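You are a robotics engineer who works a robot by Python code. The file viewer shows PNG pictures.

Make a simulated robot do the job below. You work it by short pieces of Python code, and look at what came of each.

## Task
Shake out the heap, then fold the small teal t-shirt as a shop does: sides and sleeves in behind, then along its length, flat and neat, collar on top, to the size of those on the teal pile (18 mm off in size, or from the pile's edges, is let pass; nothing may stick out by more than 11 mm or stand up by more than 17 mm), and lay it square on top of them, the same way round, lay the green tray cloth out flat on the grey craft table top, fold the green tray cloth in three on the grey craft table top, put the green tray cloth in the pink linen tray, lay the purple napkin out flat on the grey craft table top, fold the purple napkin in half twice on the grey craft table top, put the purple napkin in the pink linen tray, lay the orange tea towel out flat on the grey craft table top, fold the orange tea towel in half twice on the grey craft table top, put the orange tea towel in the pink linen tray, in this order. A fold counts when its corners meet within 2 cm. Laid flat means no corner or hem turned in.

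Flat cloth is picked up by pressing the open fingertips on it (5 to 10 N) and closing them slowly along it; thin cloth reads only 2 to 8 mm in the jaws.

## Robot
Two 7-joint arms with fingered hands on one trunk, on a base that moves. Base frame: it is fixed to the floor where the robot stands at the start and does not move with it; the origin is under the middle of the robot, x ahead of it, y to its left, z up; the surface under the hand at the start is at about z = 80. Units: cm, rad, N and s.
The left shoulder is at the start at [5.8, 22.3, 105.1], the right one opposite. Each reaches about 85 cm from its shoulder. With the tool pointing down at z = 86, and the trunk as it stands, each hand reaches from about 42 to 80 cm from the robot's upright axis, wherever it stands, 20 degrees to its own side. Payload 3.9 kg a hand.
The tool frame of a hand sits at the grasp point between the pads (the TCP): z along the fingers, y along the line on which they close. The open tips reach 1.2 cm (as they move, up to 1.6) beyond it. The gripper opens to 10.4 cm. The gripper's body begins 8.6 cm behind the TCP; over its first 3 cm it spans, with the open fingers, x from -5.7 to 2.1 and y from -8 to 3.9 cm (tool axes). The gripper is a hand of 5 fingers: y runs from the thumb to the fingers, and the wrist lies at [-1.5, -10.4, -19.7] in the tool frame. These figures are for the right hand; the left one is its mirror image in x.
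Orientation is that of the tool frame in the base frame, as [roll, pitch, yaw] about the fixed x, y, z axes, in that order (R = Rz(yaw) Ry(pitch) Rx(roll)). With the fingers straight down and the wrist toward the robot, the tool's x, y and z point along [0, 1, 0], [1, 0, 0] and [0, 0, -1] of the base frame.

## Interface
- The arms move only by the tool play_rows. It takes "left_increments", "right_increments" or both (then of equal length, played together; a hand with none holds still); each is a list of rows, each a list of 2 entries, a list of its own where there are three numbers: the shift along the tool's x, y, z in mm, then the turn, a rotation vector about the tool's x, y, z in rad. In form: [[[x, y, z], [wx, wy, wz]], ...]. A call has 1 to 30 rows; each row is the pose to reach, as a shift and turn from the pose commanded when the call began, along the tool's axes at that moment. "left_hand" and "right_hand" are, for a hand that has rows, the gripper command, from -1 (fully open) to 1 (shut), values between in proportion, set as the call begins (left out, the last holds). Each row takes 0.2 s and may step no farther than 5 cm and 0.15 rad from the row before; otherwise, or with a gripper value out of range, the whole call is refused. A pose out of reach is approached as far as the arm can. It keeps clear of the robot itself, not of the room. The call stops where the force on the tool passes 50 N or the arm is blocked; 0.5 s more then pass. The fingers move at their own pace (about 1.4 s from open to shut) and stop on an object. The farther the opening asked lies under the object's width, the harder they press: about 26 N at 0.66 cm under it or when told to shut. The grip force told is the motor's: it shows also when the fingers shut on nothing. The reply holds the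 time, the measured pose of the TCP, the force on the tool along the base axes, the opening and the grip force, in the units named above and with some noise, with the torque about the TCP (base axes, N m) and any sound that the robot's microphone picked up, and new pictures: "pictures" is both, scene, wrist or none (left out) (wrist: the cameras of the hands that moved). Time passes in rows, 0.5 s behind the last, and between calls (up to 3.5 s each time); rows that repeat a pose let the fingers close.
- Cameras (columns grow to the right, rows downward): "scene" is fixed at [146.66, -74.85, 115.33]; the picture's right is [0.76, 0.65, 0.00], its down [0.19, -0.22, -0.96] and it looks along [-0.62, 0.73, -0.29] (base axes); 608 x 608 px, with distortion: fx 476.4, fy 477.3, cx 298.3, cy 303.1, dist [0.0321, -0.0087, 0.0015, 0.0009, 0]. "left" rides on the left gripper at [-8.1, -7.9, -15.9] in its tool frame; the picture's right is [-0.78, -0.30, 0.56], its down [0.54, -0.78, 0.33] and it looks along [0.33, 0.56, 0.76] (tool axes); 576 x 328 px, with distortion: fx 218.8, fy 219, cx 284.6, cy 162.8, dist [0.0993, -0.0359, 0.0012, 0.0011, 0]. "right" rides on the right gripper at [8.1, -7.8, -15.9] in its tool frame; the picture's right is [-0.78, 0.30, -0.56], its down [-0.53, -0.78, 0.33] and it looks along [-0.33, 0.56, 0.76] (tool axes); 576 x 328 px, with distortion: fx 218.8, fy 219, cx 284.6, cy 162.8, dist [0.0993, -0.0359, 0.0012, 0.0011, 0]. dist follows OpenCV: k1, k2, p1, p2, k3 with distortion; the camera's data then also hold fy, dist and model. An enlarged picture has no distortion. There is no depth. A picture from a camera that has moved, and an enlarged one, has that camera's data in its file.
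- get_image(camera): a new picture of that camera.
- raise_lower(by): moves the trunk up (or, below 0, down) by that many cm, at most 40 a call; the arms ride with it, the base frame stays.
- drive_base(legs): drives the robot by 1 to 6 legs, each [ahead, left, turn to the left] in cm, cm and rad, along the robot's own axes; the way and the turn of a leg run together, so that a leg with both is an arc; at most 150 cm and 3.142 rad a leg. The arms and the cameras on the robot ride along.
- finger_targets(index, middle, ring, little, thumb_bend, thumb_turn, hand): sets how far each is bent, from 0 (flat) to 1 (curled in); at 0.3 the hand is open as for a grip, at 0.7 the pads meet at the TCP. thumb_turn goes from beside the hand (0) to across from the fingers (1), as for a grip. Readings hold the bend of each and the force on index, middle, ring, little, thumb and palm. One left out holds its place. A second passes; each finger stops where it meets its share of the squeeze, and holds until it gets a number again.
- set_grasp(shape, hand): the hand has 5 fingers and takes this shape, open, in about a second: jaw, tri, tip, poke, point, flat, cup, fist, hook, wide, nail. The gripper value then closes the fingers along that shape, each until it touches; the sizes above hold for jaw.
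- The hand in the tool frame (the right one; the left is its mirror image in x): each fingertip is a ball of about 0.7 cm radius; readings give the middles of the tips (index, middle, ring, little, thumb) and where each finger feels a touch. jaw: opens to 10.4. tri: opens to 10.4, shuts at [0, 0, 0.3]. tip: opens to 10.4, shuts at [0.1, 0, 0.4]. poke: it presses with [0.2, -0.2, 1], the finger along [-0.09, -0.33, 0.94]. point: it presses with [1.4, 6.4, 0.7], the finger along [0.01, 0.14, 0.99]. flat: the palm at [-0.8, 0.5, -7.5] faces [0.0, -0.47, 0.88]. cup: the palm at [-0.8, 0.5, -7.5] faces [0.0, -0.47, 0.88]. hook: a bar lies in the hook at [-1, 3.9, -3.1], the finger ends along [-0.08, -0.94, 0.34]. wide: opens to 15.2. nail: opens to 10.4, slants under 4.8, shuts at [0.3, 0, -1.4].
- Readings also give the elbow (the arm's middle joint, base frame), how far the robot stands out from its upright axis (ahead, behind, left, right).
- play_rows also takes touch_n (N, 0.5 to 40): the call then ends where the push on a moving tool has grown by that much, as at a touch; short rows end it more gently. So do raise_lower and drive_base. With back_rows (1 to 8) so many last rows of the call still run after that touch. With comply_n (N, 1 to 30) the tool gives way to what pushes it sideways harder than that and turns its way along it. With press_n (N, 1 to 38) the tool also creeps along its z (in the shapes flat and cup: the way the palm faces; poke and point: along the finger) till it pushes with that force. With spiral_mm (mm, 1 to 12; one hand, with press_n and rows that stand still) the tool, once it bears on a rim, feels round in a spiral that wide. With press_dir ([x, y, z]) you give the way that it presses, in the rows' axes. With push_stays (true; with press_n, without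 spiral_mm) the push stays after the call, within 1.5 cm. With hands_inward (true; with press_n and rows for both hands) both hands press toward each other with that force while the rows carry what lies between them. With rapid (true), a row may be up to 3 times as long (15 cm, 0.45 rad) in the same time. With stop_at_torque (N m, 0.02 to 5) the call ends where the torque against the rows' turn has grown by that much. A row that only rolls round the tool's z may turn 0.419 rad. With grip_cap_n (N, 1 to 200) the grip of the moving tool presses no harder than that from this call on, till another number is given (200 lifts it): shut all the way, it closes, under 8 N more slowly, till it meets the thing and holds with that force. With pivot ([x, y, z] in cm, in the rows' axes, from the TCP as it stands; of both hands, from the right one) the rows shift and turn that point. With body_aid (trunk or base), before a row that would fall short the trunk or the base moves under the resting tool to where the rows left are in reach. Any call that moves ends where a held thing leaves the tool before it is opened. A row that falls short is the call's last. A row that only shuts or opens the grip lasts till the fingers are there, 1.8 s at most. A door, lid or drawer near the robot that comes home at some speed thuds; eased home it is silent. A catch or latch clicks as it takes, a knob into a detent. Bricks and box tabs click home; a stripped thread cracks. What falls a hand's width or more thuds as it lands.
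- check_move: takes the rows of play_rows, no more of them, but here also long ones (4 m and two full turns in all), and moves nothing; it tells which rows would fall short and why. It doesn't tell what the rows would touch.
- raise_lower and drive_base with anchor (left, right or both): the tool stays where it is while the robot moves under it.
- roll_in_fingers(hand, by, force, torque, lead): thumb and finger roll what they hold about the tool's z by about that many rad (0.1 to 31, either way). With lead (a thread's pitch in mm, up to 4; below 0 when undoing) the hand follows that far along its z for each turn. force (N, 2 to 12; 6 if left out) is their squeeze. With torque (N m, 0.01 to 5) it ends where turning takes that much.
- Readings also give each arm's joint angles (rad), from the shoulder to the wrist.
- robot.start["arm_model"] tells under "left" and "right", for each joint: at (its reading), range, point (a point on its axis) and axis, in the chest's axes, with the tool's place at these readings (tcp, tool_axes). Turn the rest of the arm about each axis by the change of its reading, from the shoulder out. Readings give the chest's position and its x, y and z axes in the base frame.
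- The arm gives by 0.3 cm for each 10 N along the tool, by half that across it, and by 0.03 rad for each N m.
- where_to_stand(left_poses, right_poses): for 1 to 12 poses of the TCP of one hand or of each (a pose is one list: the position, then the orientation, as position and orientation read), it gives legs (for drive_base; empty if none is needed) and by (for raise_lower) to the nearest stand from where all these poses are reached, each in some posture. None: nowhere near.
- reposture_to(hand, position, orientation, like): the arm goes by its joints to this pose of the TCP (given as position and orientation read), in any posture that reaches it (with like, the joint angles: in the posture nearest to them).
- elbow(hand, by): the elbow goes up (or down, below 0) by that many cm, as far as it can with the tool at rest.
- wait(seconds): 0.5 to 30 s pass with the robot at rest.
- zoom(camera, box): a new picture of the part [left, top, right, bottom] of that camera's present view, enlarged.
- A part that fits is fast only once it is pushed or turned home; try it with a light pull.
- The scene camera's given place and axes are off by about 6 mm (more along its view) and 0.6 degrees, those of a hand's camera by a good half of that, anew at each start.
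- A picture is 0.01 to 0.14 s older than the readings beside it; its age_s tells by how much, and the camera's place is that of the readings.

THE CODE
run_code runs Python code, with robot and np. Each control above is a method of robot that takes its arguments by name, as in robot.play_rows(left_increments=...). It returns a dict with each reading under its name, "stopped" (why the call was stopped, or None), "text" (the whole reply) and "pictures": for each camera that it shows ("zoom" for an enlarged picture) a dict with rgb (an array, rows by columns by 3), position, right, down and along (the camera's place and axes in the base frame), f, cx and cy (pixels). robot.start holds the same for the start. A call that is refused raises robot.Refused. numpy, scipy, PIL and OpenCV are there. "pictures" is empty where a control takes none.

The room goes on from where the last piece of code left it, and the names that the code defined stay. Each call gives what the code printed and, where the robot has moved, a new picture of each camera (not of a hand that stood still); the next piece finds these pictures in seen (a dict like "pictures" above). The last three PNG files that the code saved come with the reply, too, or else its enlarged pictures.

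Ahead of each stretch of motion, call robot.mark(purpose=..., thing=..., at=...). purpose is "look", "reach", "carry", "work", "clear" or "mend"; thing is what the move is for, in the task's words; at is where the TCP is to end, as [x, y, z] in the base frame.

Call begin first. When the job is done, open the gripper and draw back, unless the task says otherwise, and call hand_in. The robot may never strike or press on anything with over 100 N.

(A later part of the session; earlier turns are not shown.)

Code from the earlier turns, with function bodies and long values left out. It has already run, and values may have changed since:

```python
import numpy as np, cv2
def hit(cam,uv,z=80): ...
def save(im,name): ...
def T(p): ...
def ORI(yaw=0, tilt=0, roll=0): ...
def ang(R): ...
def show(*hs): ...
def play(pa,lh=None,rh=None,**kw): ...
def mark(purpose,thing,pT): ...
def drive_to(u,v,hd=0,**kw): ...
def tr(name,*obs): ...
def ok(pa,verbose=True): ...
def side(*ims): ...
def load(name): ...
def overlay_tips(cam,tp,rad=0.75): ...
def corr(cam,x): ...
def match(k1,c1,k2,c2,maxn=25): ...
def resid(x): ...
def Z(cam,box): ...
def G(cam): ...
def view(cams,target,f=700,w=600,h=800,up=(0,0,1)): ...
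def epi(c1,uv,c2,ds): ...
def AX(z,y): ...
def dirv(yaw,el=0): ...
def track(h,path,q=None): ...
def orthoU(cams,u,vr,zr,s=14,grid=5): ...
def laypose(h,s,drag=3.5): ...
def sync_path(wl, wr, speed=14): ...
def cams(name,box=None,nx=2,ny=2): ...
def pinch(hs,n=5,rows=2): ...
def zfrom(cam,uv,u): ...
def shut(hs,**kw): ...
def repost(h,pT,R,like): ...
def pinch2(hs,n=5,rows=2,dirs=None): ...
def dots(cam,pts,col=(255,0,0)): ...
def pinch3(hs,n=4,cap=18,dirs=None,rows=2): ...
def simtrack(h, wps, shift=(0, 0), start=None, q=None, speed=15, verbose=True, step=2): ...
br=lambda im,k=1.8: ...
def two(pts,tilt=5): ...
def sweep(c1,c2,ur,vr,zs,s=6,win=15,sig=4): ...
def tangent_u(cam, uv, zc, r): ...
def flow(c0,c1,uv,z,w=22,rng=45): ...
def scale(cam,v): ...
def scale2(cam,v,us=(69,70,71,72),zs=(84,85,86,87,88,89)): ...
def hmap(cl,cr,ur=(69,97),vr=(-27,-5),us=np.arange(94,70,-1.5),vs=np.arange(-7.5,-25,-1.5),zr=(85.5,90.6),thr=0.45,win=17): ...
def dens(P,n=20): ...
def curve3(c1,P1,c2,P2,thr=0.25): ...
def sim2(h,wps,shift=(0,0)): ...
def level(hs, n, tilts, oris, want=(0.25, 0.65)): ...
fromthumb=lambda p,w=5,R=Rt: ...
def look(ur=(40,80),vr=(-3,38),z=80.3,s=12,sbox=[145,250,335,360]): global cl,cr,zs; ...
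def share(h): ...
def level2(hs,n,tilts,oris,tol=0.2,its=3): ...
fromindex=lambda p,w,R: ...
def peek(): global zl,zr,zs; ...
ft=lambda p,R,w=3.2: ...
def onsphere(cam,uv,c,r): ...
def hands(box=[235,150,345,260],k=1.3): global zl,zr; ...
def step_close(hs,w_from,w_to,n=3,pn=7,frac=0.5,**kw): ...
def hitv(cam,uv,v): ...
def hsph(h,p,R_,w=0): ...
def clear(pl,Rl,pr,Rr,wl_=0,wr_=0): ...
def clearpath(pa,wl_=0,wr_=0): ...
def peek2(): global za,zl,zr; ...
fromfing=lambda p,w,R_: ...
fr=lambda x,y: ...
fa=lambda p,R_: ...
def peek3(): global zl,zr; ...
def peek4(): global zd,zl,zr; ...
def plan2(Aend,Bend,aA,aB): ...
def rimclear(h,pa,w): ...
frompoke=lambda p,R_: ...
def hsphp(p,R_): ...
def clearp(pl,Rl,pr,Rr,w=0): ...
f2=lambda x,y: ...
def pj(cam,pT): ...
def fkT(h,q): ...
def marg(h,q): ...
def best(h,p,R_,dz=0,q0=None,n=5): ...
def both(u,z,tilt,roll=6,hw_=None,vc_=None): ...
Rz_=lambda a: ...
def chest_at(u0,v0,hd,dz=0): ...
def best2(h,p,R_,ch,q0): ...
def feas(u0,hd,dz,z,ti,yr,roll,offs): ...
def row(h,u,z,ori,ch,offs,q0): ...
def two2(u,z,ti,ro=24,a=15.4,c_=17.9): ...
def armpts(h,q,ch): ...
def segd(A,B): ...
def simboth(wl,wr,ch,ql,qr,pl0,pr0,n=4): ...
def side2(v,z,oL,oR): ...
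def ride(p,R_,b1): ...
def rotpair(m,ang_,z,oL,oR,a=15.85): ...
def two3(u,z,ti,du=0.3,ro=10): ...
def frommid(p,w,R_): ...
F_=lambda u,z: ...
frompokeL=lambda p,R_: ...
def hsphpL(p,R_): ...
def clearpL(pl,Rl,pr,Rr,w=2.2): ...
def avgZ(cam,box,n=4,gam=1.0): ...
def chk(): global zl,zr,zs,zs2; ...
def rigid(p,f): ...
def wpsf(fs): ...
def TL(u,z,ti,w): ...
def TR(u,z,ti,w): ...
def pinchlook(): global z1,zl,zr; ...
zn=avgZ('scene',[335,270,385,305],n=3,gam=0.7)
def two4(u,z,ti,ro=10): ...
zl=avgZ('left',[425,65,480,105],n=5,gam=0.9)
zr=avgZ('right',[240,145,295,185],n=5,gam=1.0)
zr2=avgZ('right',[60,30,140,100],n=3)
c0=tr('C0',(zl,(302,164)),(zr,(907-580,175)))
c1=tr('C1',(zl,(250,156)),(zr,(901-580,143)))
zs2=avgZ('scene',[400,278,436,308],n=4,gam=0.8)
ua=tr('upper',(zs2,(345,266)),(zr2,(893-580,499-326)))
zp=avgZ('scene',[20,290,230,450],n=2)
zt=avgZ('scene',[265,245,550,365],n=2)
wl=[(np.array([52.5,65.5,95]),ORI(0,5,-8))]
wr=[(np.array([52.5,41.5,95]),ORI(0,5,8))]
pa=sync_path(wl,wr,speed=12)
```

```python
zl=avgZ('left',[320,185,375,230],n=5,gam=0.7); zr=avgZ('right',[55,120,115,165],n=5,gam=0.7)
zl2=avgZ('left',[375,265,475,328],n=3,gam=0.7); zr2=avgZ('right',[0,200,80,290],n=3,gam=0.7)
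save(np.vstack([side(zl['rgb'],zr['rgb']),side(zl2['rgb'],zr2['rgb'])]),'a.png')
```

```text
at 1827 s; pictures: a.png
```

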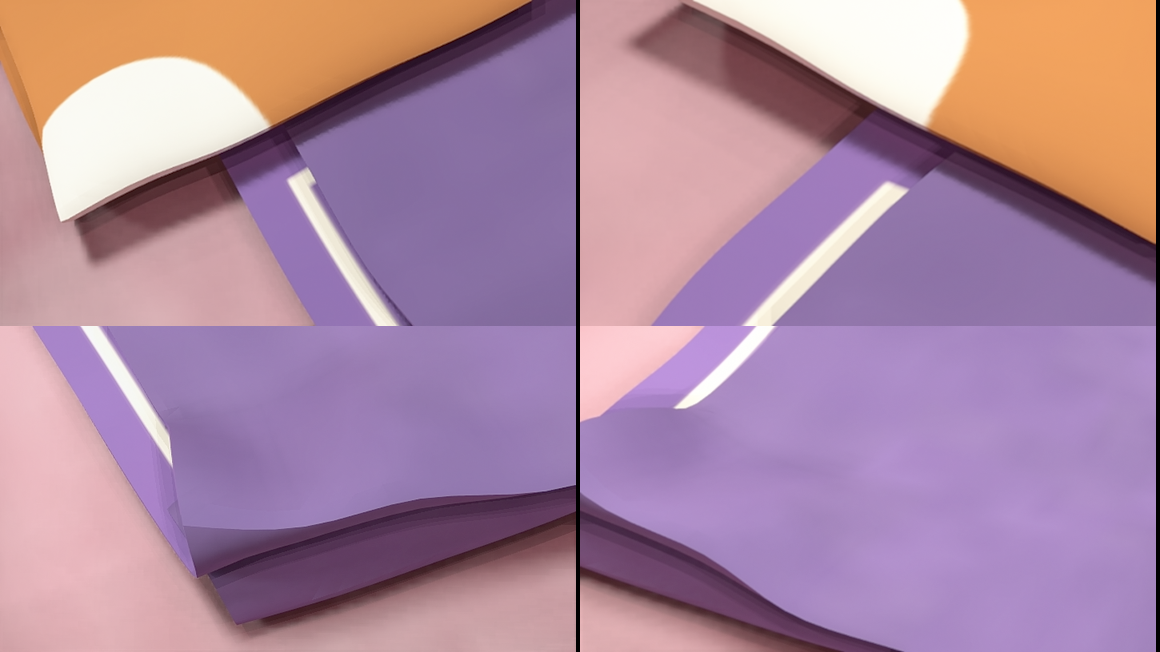

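```python
curve3(zl,[(296,146),(305,164),(345,225),(385,295)],zr,[(955-580,150),(908-580,190),(850-580,250),(775-580,325)],thr=0.15)
curve3(zl,[(226,167),(245,200),(280,262)],zr,[(875-580,115),(800-580,180),(720-580,250),(655-580,322)],thr=0.15)
print('earlier scene picture, top corner / second / third / bottom:')
for q,z in [((385,223),81.7),((422,247),81.1),((418,255),80.9),((422,269),80.6)]:
    print([np.round(hitv(zn,q,v),2).tolist() for v in ((61.4,) if q[0]<400 else (62.9,))])
```

```text
(296, 146) [[56.4, 61.6, 80.5]]
(305, 164) [[56.0, 61.6, 80.5]]
(345, 225) [[54.5, 61.5, 80.6]]
(385, 295) [[53.1, 61.4, 80.6]]
(226, 167) [[56.9, 63.1, 80.0]]
(245, 200) [[56.0, 63.0, 80.1]]
(280, 262) [[54.5, 62.9, 80.3]]
earlier scene picture, top corner / second / third / bottom:
[[57.54, 61.4, 81.77]]
[[57.23, 62.9, 80.91]]
[[57.1, 62.9, 80.68]]
[[57.27, 62.9, 80.36]]
at 1827 s; pictures: none, as the robot has not moved
```

```python
tr('towel dot at crease',(zl,(270,125)),(zr,(928-580,125)))
tr('towel corner',(zl,(62,220)),(zr,(684-580,2)))
tr('napkin stripe corner (2nd layer)',(zl,(288,180)),(zr,(886-580,181)))
zs=avgZ('scene',[340,268,385,298],n=5,gam=0.7); save(zs['rgb'],'a.png')
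for p in [(57.5,61.4,81.77),(57.2,62.9,80.9)]: print(pj(zs,p))
```

```text
towel dot at crease [56.82 61.84 81.18] [0.09 0.09]
towel corner [57.85 66.95 79.07] [0.06 0.06]
napkin stripe corner (2nd layer) [56.06 62.09 80.19] [0.09 0.09]
[358.2 274.2]
[399.7 301.2]
at 1829 s; pictures: a.png
```

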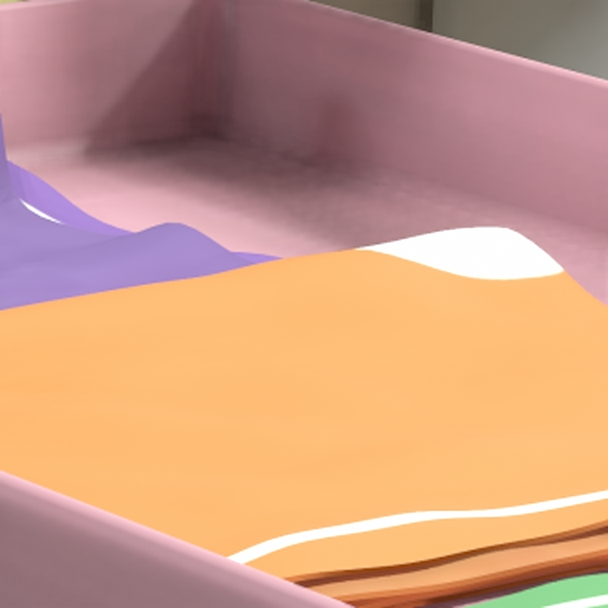

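```python
mark('clear','pink linen tray',(36.5,41.7,95))
drive_to(-8,55.15,0); show()
zt=avgZ('scene',[265,245,550,365],n=2); zp=avgZ('scene',[20,290,230,450],n=2)
save(side(zp['rgb'],zt['rgb']),'a.png')
```

```text
base [-8.55 54.86 -0.12] None
L T [36.12 65.44 95.32] ytr [-0.2  5.4 -8.2] F [ 0.1 -0.3 -0.4] w 9.77 gf 0.1 ff [0.1, 0.1, 0.0, 0.0, 0.1, 0.0] q [ 1.51  0.71 -0.94  2.32  1.   -1.82  1.36]
R T [36.07 41.62 95.1 ] ytr [-0.2  5.1  7.8] F [0.9 0.7 0.6] w 10.28 gf 0.0 ff [0.0, 0.1, 0.1, 0.1, 0.1, 0.1] q [ 2.04  0.88 -1.52  2.32  1.18 -1.45  1.52]
  t 1831.4 stopped None
at 1832 s; pictures: scene, right, left, a.png
```

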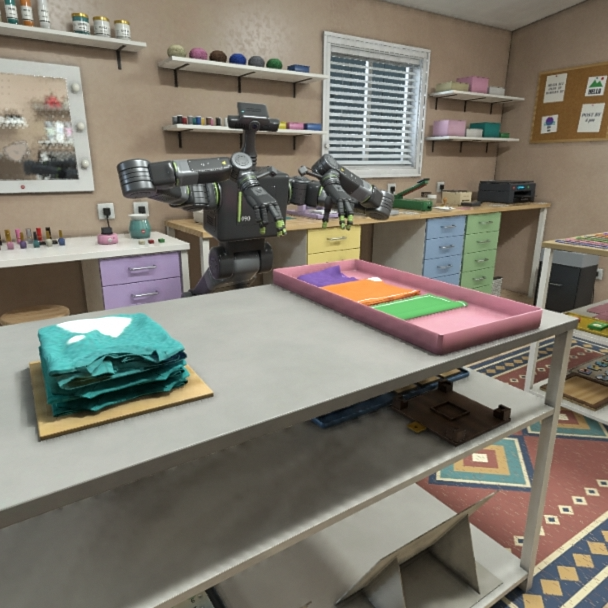

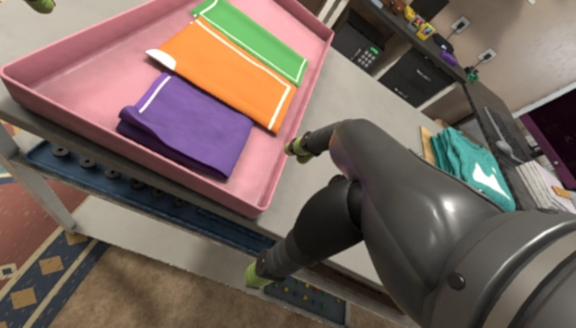

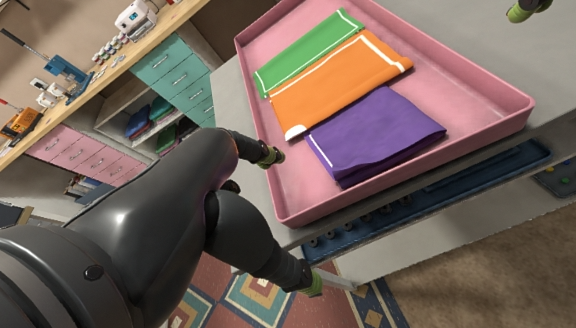

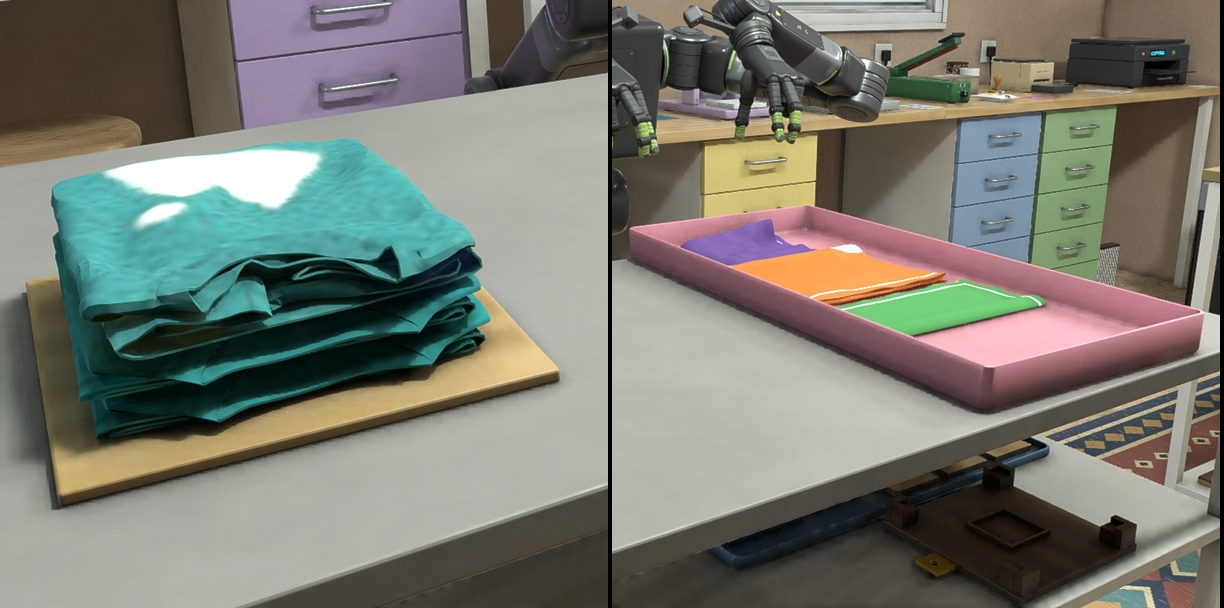

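Request:
hand_in()

```text
Handed in.
```

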